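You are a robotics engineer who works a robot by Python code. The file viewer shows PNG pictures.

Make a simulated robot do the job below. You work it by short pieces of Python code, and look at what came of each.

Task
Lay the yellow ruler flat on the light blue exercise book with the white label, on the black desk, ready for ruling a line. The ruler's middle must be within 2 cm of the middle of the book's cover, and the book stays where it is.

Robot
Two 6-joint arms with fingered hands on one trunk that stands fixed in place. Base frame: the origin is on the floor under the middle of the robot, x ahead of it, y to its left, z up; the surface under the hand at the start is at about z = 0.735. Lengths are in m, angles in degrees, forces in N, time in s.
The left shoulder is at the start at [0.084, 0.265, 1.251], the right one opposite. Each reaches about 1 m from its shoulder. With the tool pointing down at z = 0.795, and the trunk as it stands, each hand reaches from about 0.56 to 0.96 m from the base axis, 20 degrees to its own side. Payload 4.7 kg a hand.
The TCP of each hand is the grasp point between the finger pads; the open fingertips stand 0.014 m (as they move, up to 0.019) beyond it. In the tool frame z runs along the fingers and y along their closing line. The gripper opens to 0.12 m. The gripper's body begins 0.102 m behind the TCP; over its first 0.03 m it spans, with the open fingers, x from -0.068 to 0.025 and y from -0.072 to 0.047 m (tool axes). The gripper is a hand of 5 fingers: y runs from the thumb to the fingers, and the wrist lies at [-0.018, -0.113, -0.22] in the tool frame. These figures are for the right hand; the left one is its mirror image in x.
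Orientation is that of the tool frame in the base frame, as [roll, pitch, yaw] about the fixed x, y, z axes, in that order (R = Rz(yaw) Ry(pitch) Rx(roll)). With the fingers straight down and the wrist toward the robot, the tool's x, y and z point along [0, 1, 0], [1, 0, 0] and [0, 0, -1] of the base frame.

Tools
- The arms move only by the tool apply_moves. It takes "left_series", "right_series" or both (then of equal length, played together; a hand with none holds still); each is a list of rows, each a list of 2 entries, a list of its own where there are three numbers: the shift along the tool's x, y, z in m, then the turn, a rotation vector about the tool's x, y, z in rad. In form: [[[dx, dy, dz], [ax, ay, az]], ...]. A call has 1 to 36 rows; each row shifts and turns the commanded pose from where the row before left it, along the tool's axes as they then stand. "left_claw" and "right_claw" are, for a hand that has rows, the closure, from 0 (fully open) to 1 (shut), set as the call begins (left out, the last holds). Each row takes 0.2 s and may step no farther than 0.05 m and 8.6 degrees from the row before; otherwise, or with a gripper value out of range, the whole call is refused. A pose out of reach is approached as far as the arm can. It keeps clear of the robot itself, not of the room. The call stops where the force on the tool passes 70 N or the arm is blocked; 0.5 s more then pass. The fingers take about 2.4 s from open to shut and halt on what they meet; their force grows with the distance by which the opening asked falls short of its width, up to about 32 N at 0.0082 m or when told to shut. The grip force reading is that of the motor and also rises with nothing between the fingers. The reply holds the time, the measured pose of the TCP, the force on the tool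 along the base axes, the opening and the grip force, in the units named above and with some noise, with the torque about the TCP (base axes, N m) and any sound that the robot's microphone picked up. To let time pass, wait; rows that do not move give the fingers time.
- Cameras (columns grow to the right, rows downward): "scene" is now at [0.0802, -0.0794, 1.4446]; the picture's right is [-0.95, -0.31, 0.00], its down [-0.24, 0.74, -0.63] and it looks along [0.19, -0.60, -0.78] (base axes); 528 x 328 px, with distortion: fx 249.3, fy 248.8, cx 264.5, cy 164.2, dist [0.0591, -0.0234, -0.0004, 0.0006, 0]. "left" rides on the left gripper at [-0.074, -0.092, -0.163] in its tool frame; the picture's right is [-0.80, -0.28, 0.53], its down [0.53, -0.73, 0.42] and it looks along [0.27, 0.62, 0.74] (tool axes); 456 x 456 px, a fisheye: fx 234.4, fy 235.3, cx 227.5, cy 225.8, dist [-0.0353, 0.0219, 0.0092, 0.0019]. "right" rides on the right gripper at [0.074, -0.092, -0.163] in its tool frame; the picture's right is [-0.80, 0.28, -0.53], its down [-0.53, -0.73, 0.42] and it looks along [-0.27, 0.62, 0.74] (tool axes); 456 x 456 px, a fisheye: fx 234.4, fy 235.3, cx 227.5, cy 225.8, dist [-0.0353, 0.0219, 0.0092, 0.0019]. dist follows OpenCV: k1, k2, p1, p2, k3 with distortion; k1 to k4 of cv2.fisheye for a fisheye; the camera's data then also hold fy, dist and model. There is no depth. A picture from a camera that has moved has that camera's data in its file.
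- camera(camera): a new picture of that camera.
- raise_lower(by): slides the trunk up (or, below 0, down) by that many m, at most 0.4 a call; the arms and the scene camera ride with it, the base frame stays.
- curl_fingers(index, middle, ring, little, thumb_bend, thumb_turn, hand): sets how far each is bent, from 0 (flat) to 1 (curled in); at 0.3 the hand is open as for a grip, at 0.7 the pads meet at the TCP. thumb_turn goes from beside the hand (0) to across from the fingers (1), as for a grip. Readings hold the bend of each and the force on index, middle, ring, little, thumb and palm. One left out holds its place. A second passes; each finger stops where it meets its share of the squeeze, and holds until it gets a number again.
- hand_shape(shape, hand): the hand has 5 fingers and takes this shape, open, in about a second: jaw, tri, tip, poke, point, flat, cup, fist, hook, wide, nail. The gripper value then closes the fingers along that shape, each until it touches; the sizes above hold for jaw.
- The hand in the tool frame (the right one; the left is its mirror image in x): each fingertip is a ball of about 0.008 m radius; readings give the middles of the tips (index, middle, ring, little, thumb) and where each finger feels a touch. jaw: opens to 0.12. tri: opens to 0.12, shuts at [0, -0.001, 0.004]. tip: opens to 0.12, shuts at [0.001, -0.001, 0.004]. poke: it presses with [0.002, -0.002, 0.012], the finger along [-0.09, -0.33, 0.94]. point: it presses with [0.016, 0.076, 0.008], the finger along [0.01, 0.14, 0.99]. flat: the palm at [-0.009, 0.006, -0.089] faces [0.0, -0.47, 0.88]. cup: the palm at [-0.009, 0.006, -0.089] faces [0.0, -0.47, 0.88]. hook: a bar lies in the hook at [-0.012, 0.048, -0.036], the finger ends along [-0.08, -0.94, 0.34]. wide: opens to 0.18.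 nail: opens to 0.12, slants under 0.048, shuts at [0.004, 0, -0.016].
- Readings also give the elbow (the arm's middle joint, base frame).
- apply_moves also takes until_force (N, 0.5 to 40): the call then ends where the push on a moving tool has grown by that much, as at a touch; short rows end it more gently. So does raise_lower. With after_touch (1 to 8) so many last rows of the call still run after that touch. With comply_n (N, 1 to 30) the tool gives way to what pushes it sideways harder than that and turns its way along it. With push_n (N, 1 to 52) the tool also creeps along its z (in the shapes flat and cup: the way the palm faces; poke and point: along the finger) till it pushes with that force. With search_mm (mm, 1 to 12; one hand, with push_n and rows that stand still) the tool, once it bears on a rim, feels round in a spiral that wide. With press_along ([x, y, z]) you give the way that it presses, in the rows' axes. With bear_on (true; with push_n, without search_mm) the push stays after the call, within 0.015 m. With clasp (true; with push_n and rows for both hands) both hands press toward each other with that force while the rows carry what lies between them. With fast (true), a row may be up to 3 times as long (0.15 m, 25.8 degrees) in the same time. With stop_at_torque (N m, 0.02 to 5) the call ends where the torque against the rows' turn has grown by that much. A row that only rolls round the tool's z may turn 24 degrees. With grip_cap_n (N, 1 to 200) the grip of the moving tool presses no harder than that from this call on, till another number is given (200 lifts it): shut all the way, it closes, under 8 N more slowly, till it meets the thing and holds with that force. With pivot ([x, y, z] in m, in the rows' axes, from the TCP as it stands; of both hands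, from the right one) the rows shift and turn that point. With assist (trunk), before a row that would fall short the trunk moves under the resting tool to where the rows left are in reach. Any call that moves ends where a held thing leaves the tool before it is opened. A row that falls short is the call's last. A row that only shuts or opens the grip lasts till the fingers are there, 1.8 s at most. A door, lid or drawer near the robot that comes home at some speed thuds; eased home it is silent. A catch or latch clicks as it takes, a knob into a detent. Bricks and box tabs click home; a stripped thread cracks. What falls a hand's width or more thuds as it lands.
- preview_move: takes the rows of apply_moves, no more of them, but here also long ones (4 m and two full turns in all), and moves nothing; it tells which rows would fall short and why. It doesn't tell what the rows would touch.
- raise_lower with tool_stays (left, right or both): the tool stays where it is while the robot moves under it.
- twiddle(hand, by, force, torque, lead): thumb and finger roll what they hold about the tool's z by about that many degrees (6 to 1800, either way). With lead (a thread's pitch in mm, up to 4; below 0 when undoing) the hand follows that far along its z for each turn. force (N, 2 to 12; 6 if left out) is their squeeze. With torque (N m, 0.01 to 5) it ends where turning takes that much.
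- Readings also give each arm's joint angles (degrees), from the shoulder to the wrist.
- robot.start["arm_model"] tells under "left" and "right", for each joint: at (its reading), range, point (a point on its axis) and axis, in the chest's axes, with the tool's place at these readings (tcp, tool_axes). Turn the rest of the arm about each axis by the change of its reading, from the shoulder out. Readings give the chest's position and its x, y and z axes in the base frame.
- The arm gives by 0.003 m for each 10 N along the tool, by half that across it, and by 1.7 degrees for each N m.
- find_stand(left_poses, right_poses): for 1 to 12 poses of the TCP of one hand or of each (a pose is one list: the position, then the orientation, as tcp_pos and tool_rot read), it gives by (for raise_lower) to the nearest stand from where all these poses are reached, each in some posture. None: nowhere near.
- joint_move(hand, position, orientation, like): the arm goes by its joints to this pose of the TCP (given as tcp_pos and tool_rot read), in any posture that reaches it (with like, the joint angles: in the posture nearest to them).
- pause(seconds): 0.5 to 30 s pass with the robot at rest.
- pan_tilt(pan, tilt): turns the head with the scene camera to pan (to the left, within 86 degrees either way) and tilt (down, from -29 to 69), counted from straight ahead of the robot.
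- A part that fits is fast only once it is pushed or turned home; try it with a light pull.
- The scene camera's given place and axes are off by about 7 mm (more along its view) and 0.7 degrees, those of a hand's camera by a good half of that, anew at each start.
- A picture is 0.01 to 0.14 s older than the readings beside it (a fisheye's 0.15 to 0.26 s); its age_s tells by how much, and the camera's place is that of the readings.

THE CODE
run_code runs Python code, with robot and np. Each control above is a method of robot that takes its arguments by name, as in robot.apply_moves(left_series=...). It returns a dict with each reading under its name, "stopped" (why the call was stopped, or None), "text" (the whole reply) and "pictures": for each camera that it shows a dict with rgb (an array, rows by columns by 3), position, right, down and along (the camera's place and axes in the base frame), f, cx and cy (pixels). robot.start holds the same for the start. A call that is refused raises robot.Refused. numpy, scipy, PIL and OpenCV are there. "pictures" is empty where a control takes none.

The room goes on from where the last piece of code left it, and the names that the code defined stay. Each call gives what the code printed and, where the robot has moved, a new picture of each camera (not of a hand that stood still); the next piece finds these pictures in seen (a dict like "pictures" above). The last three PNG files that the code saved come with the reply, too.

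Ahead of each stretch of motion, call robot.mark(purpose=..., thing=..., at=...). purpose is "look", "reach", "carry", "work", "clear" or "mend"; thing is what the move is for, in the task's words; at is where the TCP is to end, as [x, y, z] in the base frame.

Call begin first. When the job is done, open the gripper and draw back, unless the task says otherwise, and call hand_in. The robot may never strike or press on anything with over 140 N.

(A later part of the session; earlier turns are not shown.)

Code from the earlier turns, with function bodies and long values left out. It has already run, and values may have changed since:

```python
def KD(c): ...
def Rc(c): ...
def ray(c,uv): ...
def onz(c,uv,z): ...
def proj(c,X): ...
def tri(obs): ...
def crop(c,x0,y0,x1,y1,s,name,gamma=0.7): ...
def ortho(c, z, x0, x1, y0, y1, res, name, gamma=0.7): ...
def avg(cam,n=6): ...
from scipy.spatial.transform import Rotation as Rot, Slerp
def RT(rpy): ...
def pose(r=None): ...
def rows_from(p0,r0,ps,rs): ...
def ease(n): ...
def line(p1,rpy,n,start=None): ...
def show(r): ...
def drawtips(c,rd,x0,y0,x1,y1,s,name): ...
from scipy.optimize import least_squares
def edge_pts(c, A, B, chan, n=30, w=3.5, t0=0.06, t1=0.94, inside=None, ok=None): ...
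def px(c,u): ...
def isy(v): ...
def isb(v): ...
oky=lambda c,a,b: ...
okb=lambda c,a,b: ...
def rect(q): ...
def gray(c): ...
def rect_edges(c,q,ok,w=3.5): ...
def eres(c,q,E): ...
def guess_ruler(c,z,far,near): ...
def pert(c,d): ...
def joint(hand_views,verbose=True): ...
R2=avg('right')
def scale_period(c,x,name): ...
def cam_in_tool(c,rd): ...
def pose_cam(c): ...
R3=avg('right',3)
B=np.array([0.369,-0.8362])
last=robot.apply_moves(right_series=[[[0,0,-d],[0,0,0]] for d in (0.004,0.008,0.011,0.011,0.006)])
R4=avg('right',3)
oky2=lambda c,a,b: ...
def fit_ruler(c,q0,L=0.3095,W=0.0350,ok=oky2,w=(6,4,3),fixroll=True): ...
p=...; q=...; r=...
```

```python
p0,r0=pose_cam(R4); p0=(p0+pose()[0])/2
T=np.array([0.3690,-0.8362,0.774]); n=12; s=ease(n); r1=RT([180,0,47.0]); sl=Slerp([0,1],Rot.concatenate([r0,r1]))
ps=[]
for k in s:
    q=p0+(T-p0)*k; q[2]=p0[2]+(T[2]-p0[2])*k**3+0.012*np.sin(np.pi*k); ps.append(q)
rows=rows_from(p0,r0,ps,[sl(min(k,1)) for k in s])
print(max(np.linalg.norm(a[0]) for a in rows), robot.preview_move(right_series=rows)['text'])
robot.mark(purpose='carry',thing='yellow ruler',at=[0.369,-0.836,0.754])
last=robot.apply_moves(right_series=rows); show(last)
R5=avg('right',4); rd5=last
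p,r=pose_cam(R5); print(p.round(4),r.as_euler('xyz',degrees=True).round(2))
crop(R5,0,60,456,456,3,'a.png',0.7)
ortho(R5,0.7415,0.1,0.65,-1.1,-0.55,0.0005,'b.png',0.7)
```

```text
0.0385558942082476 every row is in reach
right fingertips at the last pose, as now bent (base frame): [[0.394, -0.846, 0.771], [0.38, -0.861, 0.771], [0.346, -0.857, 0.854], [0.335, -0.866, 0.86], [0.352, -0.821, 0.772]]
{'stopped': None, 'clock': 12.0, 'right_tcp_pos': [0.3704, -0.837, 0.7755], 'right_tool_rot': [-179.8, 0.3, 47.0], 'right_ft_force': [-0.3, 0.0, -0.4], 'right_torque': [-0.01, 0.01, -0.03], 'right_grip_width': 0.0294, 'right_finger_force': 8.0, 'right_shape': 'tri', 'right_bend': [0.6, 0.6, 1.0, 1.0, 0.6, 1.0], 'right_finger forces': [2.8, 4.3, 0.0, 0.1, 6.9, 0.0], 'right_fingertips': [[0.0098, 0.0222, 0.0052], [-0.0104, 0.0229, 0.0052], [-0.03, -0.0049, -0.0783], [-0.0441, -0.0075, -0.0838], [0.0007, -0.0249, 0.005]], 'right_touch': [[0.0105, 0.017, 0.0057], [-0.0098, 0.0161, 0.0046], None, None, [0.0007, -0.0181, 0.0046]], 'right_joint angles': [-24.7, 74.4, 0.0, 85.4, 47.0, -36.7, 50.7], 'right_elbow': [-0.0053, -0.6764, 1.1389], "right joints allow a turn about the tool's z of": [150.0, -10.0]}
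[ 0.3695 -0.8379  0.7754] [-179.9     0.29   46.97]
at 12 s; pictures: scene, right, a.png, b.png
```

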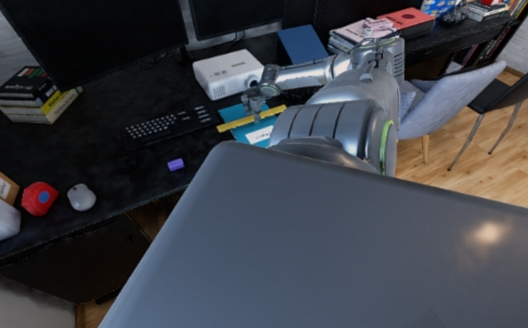

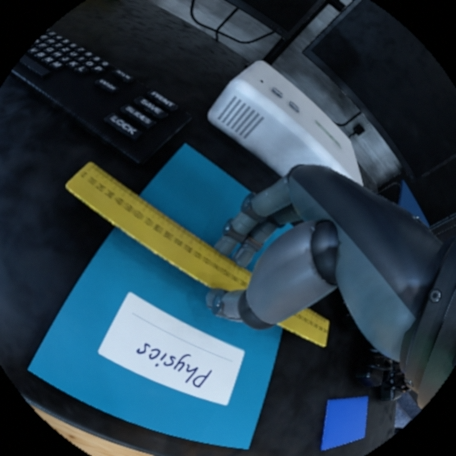

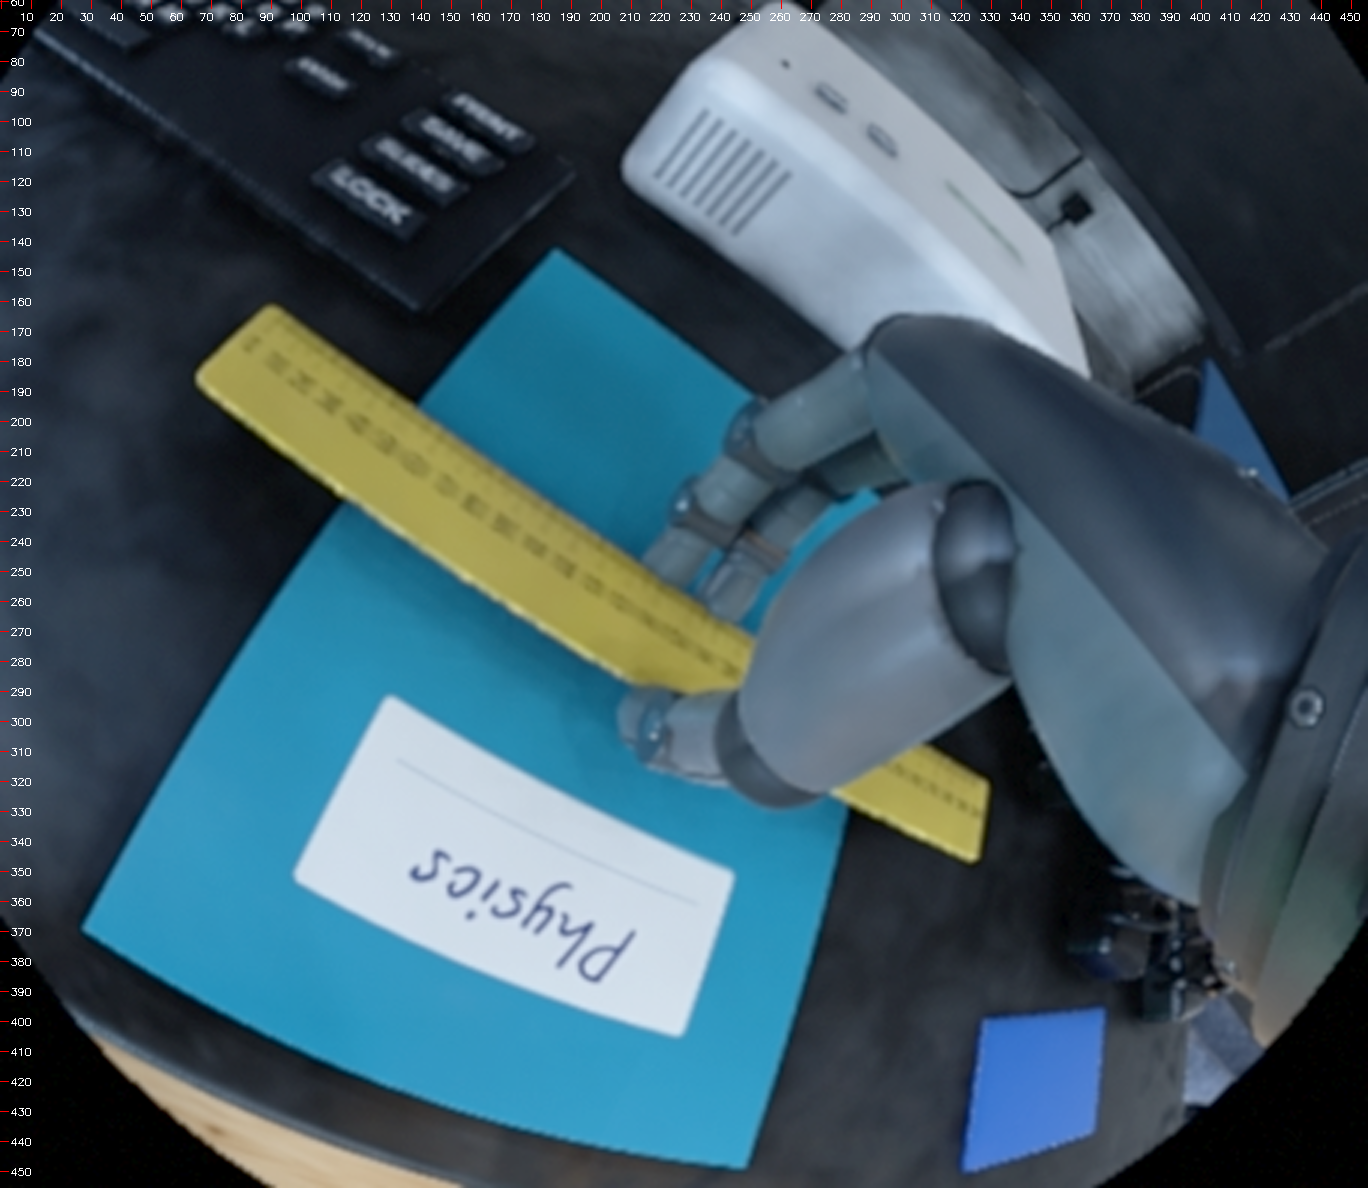

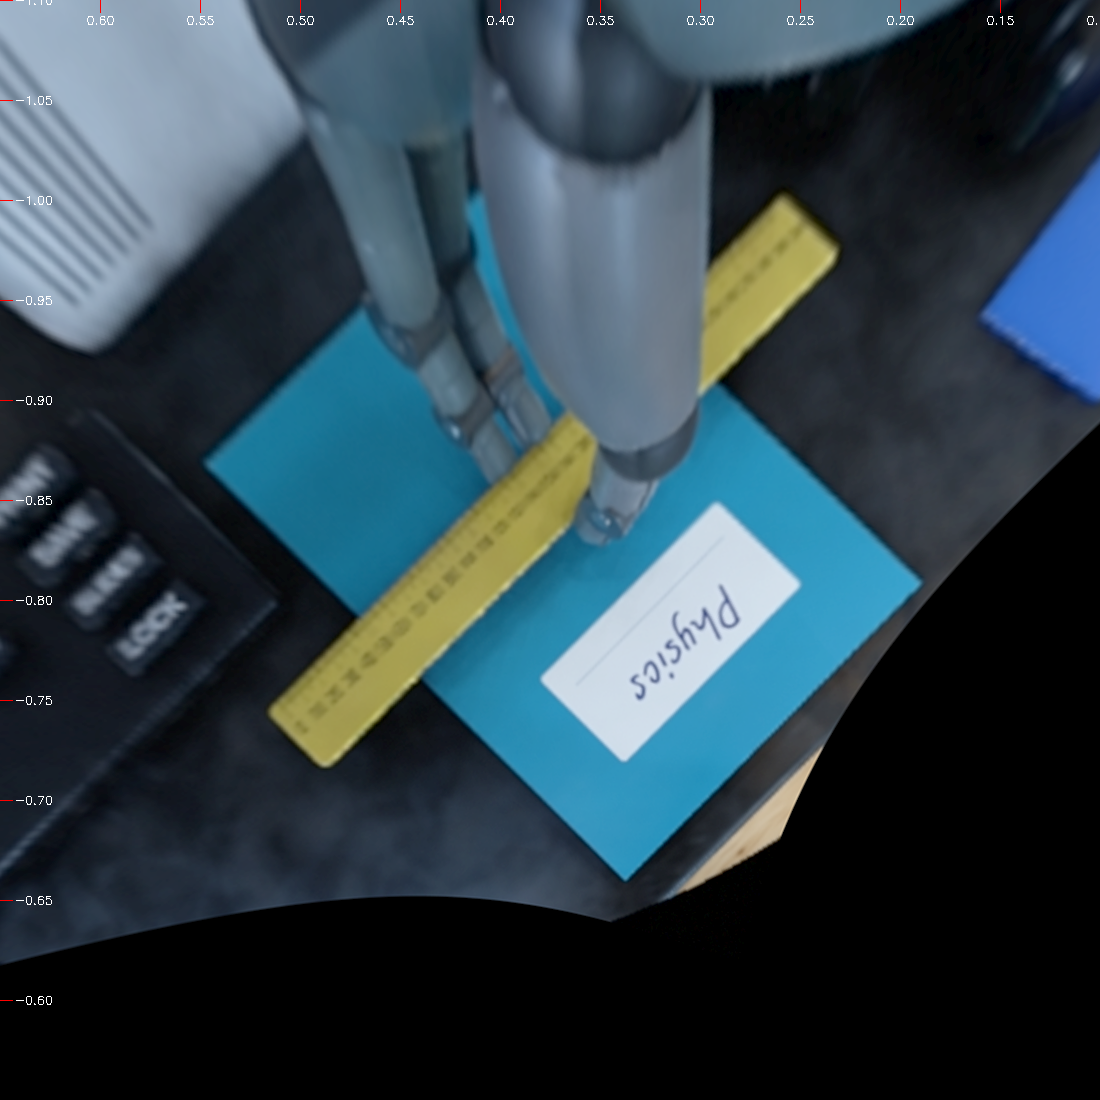

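```python
p,r=pose_cam(R5)
d=r.inv().apply([0.3685-p[0],-0.8385-p[1],0])
rows=[[[d[0]/2,d[1]/2,0.007],[0,0,0]],[[d[0]/2,d[1]/2,0.007],[0,0,0]],[[0,0,0.003],[0,0,0]]]+[[[0,0,0.0015],[0,0,0]]]*4
robot.mark(purpose='carry',thing='yellow ruler',at=[0.3685,-0.8385,0.7545])
last=robot.apply_moves(right_series=rows,until_force=2.0); show(last)
R6=avg('right',3); rd6=last
p,r=pose_cam(R6); print(p.round(4),r.as_euler('xyz',degrees=True).round(2))
crop(R6,0,60,456,456,3,'a.png',0.7)
```

```text
{'stopped': "stopped in row 7 (right hand): the force on the tool changed by as much as was asked; the commanded pose now lies on the row's line, as far along as the tool got", 'clock': 14.0, 'right_tcp_pos': [0.3692, -0.8389, 0.7561], 'right_tool_rot': [-179.8, 0.4, 46.9], 'right_ft_force': [0.2, -0.2, -0.2], 'right_torque': [0.02, 0.02, -0.03], 'right_grip_width': 0.0294, 'right_finger_force': 7.5, 'right_shape': 'tri', 'right_bend': [0.6, 0.61, 1.0, 1.0, 0.6, 1.0], 'right_finger forces': [2.8, 4.4, 0.1, 0.0, 7.2, 0.0], 'right_fingertips': [[0.0098, 0.0222, 0.0052], [-0.0103, 0.0218, 0.0048], [-0.03, -0.0049, -0.0783], [-0.0441, -0.0075, -0.0838], [0.0007, -0.0249, 0.005]], 'right_touch': [[0.0109, 0.0173, 0.0044], [-0.011, 0.0159, 0.0044], None, None, [0.0001, -0.0183, 0.0048]], 'right_joint angles': [-22.8, 71.3, 0.0, 83.1, 46.1, -36.8, 47.8], 'right_elbow': [-0.0047, -0.6699, 1.117], "right joints allow a turn about the tool's z of": [150.0, -10.0]}
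[ 0.3702 -0.8392  0.7554] [-179.78    0.24   46.98]
at 14 s; pictures: scene, right, a.png
```

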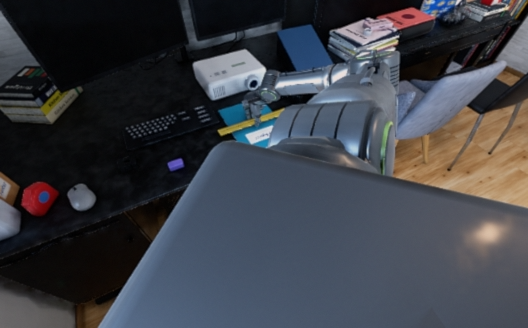

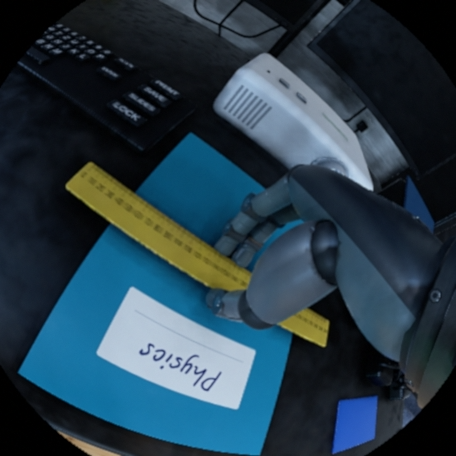

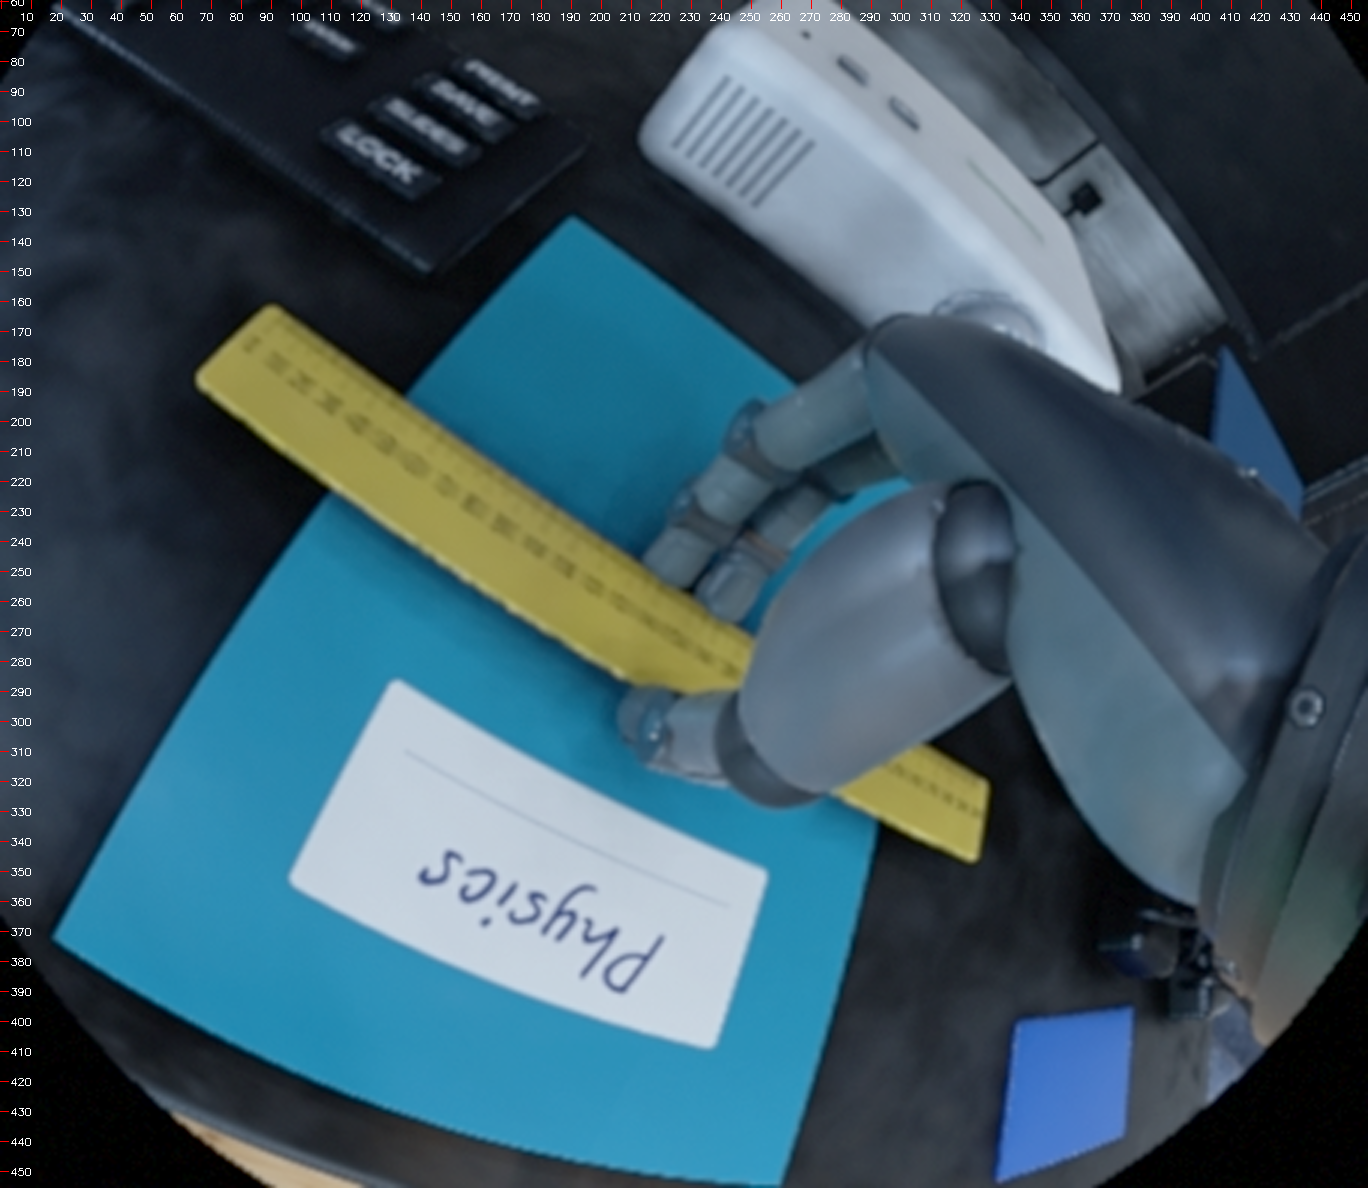

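```python
robot.mark(purpose='clear',thing='yellow ruler',at=[0.369,-0.839,0.756])
last=robot.apply_moves(right_series=[[[0,0,0],[0,0,0]]],right_claw=0.56); show(last); print([l for l in last['text'].split('\n') if 'sound' in l or 'heard' in l])
R7=avg('right',3); rd7=last
crop(R7,0,60,456,456,3,'a.png',0.7)
```

```text
{'stopped': None, 'clock': 15.8, 'right_tcp_pos': [0.3688, -0.8391, 0.7558], 'right_tool_rot': [-179.9, 0.3, 47.0], 'right_ft_force': [0.8, -0.2, 1.8], 'right_mean force': [0.04, -0.03, 0.98], 'right_torque': [-0.05, -0.03, -0.02], 'right_grip_width': 0.0555, 'right_finger_force': 5.8, 'right_shape': 'tri', 'right_bend': [0.51, 0.53, 0.96, 0.97, 0.52, 1.0], 'right_finger forces': [1.2, 0.0, 0.1, 0.0, 0.2, 0.0], 'right_fingertips': [[0.0099, 0.0387, 0.0054], [-0.0111, 0.0351, 0.004], [-0.0301, -0.0074, -0.0682], [-0.0424, -0.01, -0.0748], [-0.0003, -0.0358, 0.0038]], 'right_touch': [[0.0146, 0.0394, 0.0145], None, None, None, None], 'right_joint angles': [-22.8, 71.2, 0.0, 83.0, 46.0, -36.6, 47.7], 'right_elbow': [-0.0052, -0.6687, 1.117], "right joints allow a turn about the tool's z of": [150.0, -10.0]}
[]
at 16 s; pictures: scene, right, a.png
```

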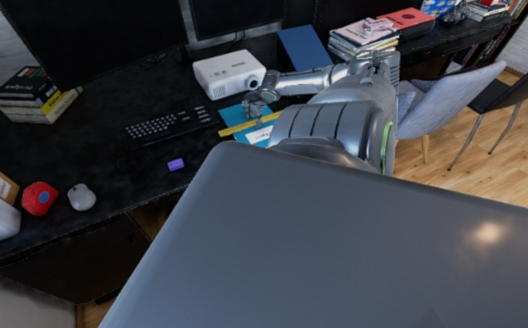

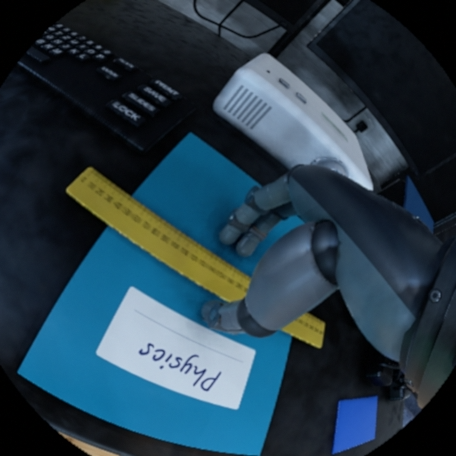

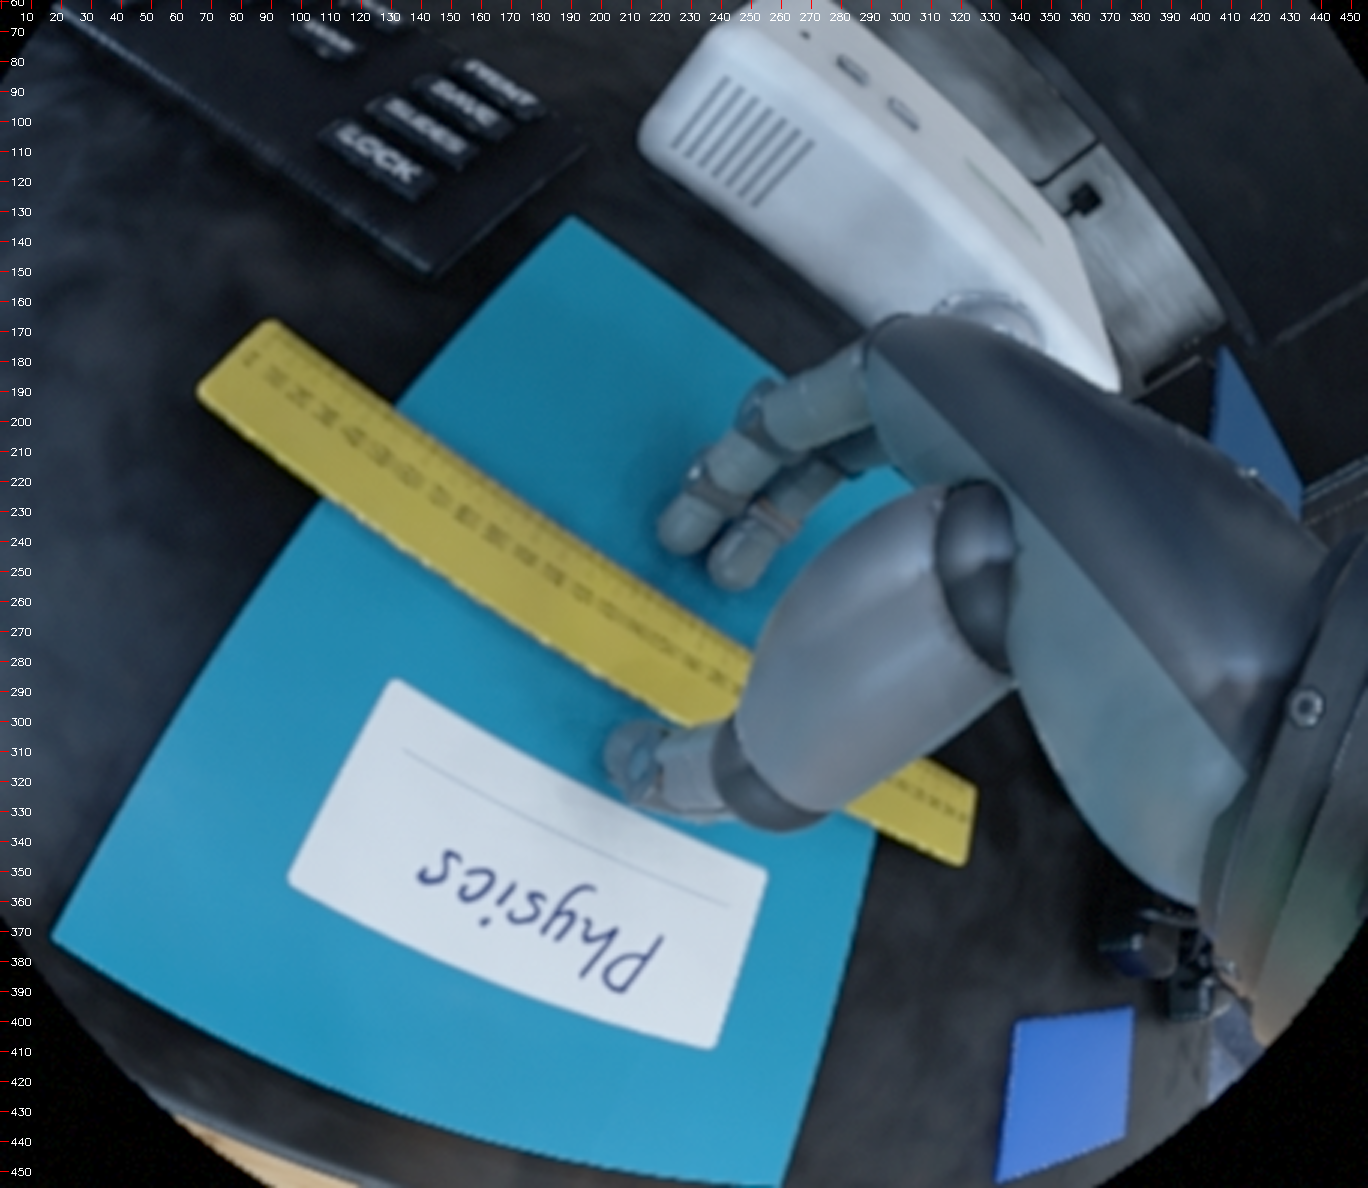

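```python
p,r=pose()
E_=np.array([0.335,-0.80,0.93])
r1=[[[0,0,-d],[0,0,0]] for d in (0.008,0.016,0.016)]
rows2=line(E_,[180,0,47],6,start=(p+r.apply([0,0,-0.04]),r))
print(robot.preview_move(right_series=r1+rows2)['text'])
robot.mark(purpose='clear',thing='yellow ruler',at=E_.tolist())
last=robot.apply_moves(right_series=r1)
last=robot.apply_moves(right_series=rows2,right_claw=0.0); show(last)
R8=avg('right',4); S8=avg('scene',4)
ortho(R8,0.7425,0.1,0.65,-1.1,-0.55,0.0005,'a.png',0.7)
ortho(R7,0.7425,0.1,0.65,-1.1,-0.55,0.0005,'b.png',0.7)
crop(S8,110,60,310,200,6,'c.png')
```

```text
right hand would fall short: row 7, 8, 9 (row 7: the arm can't take that pose from this posture; short by 0.019 m and 0.0 degrees; the last pose is in reach with the trunk moved by 0.1 m; with assist the robot looks for a place from which the rows are in reach)
right fingertips at the last pose, as now bent (base frame): [[0.369, -0.819, 0.926], [0.353, -0.832, 0.927], [0.308, -0.817, 0.999], [0.299, -0.826, 1.006], [0.308, -0.776, 0.927]]
{'stopped': None, 'clock': 18.7, 'right_tcp_pos': [0.3436, -0.8081, 0.8634], 'right_tool_rot': [-179.7, 0.2, 47.1], 'right_ft_force': [1.0, 0.0, -0.3], 'right_torque': [-0.01, -0.01, -0.04], 'right_grip_width': 0.1146, 'right_finger_force': 0.0, 'right_shape': 'tri', 'right_bend': [0.3, 0.3, 0.95, 0.96, 0.33, 0.97], 'right_finger forces': [0.0, 0.0, 0.0, 0.0, 0.1, 0.0], 'right_fingertips': [[0.011, 0.0676, 0.0041], [-0.0093, 0.0684, 0.0056], [-0.0287, -0.0089, -0.0653], [-0.043, -0.0101, -0.0738], [0.0001, -0.0689, 0.0013]], 'right_joint angles': [-56.0, 106.0, 0.0, 99.1, 22.3, -19.7, 111.4], 'right_elbow': [0.0603, -0.6784, 1.3519], 'right hand out of reach, approached as far as the arm can': "row 5 (row 5: the arm can't take that pose from this posture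; short by 0.013 m and 0.0 degrees)", "right joints allow a turn about the tool's z of": [100.0, -140.0]}
at 19 s; pictures: scene, right, a.png, b.png, c.png
```

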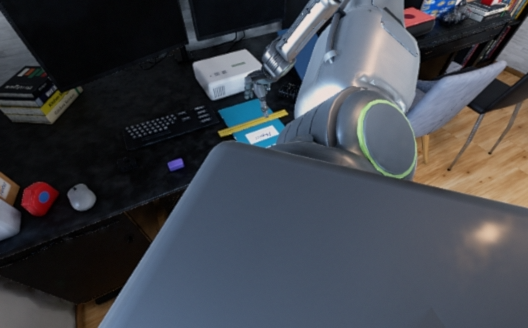

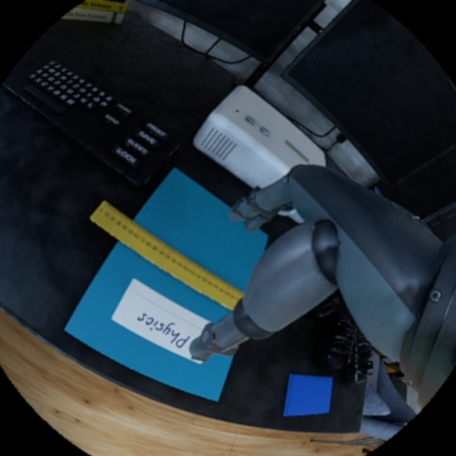

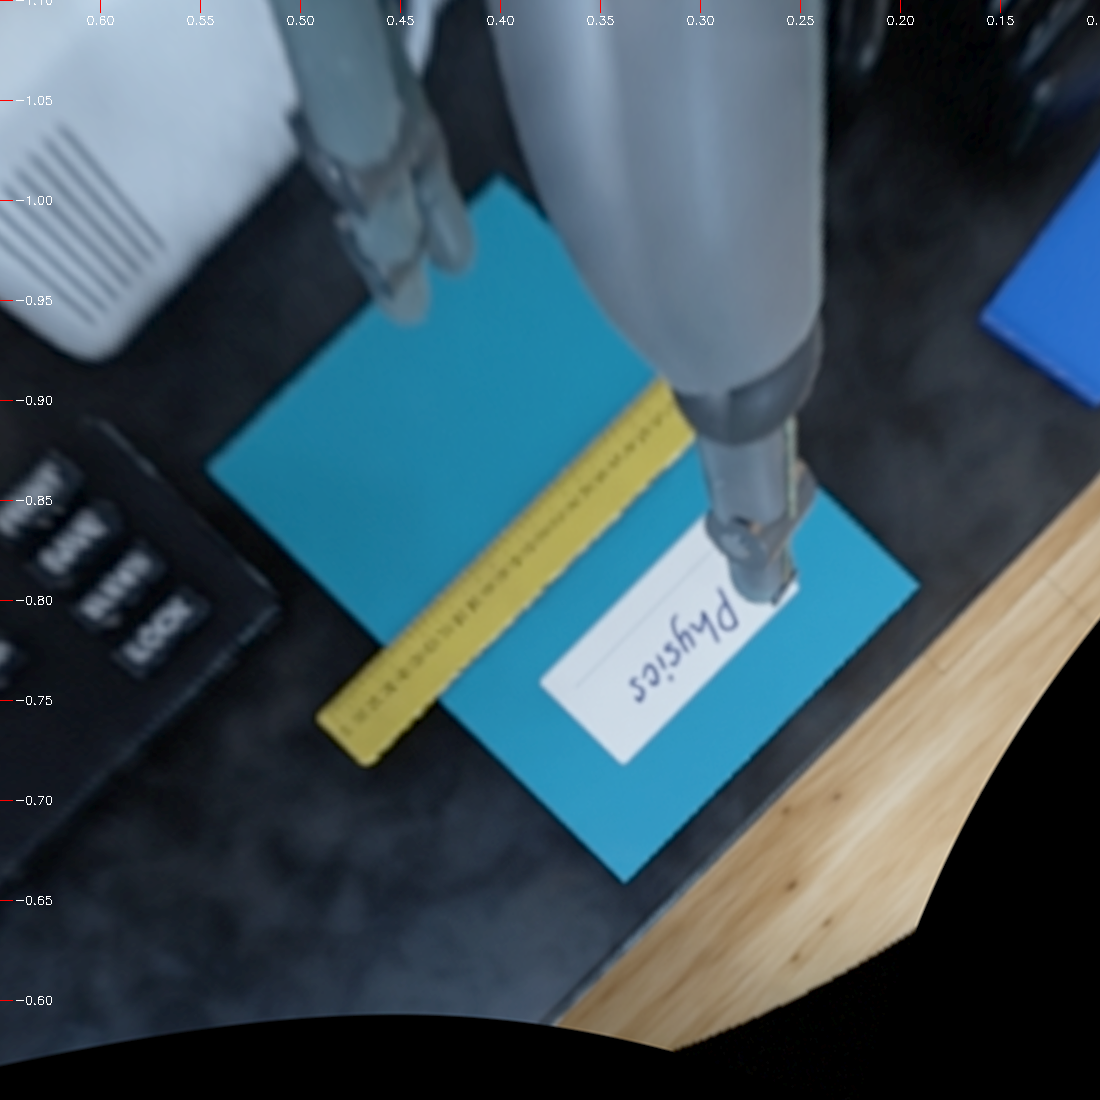

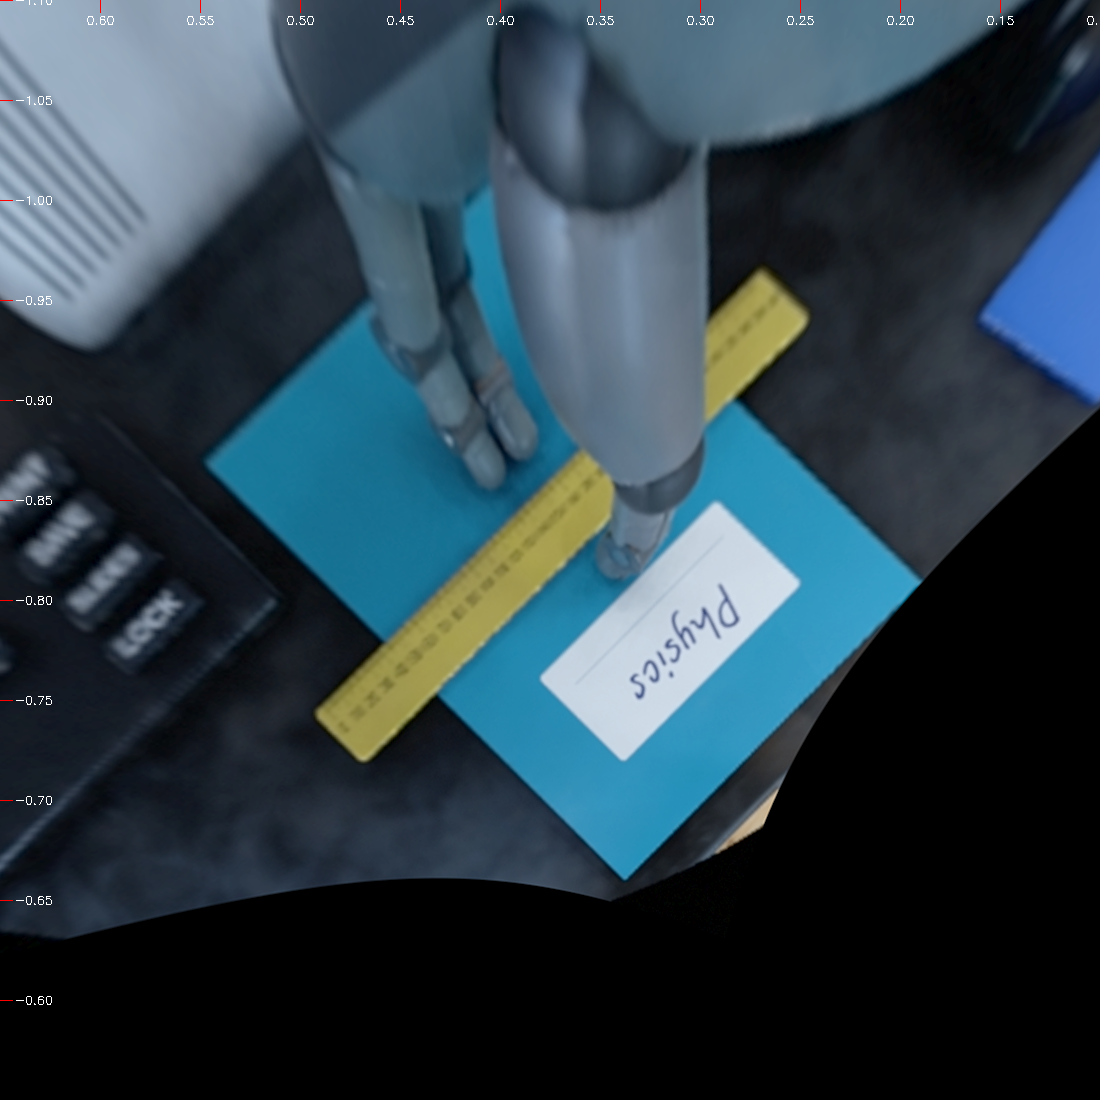

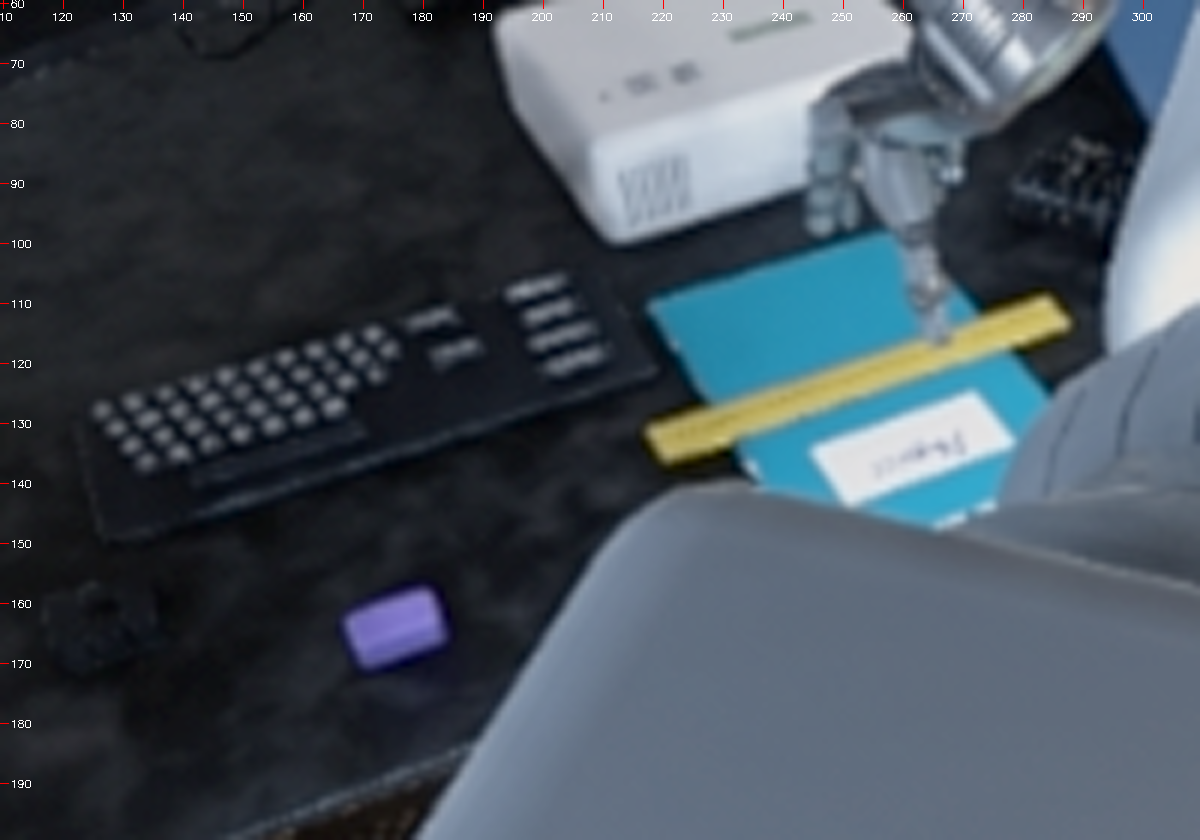

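```python
oky3=lambda c,a,b: isy(px(c,a)) and (px(c,b).max()<60 or isb(px(c,b)))
def rect_edges_ch(c,q,ok,ch,w):
    C=rect(q); return [edge_pts(c,C[i],C[(i+1)%4],ch,n=(40 if i%2 else 8),w=w,t0=(0.03 if i%2 else 0.2),t1=(0.97 if i%2 else 0.8),inside=C.mean(0),ok=ok) for i in range(4)]
for nm,c in [('before set-down',R5),('released',R7),('end',R8)]:
    z=0.7415;q=np.array([0.3685,-0.8385,z,-44.7,0,0,0.297,0.21])
    for it in range(2):
        E=rect_edges(c,q,okb,w=4)
        s=least_squares(lambda y:eres(c,[y[0],y[1],z,y[2],0,0,y[3],y[4]],E),[q[0],q[1],q[3],q[6],q[7]],loss='soft_l1',f_scale=0.3);y=s.x;q=np.array([y[0],y[1],z,y[2],0,0,y[3],y[4]])
    print(nm,'book',q.round(4))
    if c is R5: continue
    qr=np.array([0.369,-0.841,0.744,45,0,0,0.3095,0.035])
    for w in (5,3,3):
        E=rect_edges_ch(c,qr,oky3,c['rgb'][...,0].astype(float),w)
        s=least_squares(lambda y:np.r_[eres(c,np.r_[y,0.3095,0.035],E),y[5]*.3,(y[2]-0.744)*100],qr[:6],loss='soft_l1',f_scale=0.3); qr=np.r_[s.x,0.3095,0.035]
    print('  ruler',qr.round(4),'offset mm',(np.linalg.norm(qr[:2]-q[:2])*1000).round(1))
```

```text
before set-down book [  0.3686  -0.8382   0.7415 -44.7609   0.       0.       0.2957   0.2097]
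released book [  0.3687  -0.8391   0.7415 -44.7876   0.       0.       0.2971   0.211 ]
  ruler [ 0.3693 -0.8391  0.7455 44.6156  0.3467  0.9465  0.3095  0.035 ] offset mm 0.6
end book [  0.369   -0.8367   0.7415 -44.6397   0.       0.       0.2952   0.2097]
  ruler [ 0.3696 -0.8381  0.7433 45.1511 -0.4867  0.2241  0.3095  0.035 ] offset mm 1.6
at 19 s; pictures: none, as the robot has not moved
```

Request:
hand_in()

```text
Handed in.
```

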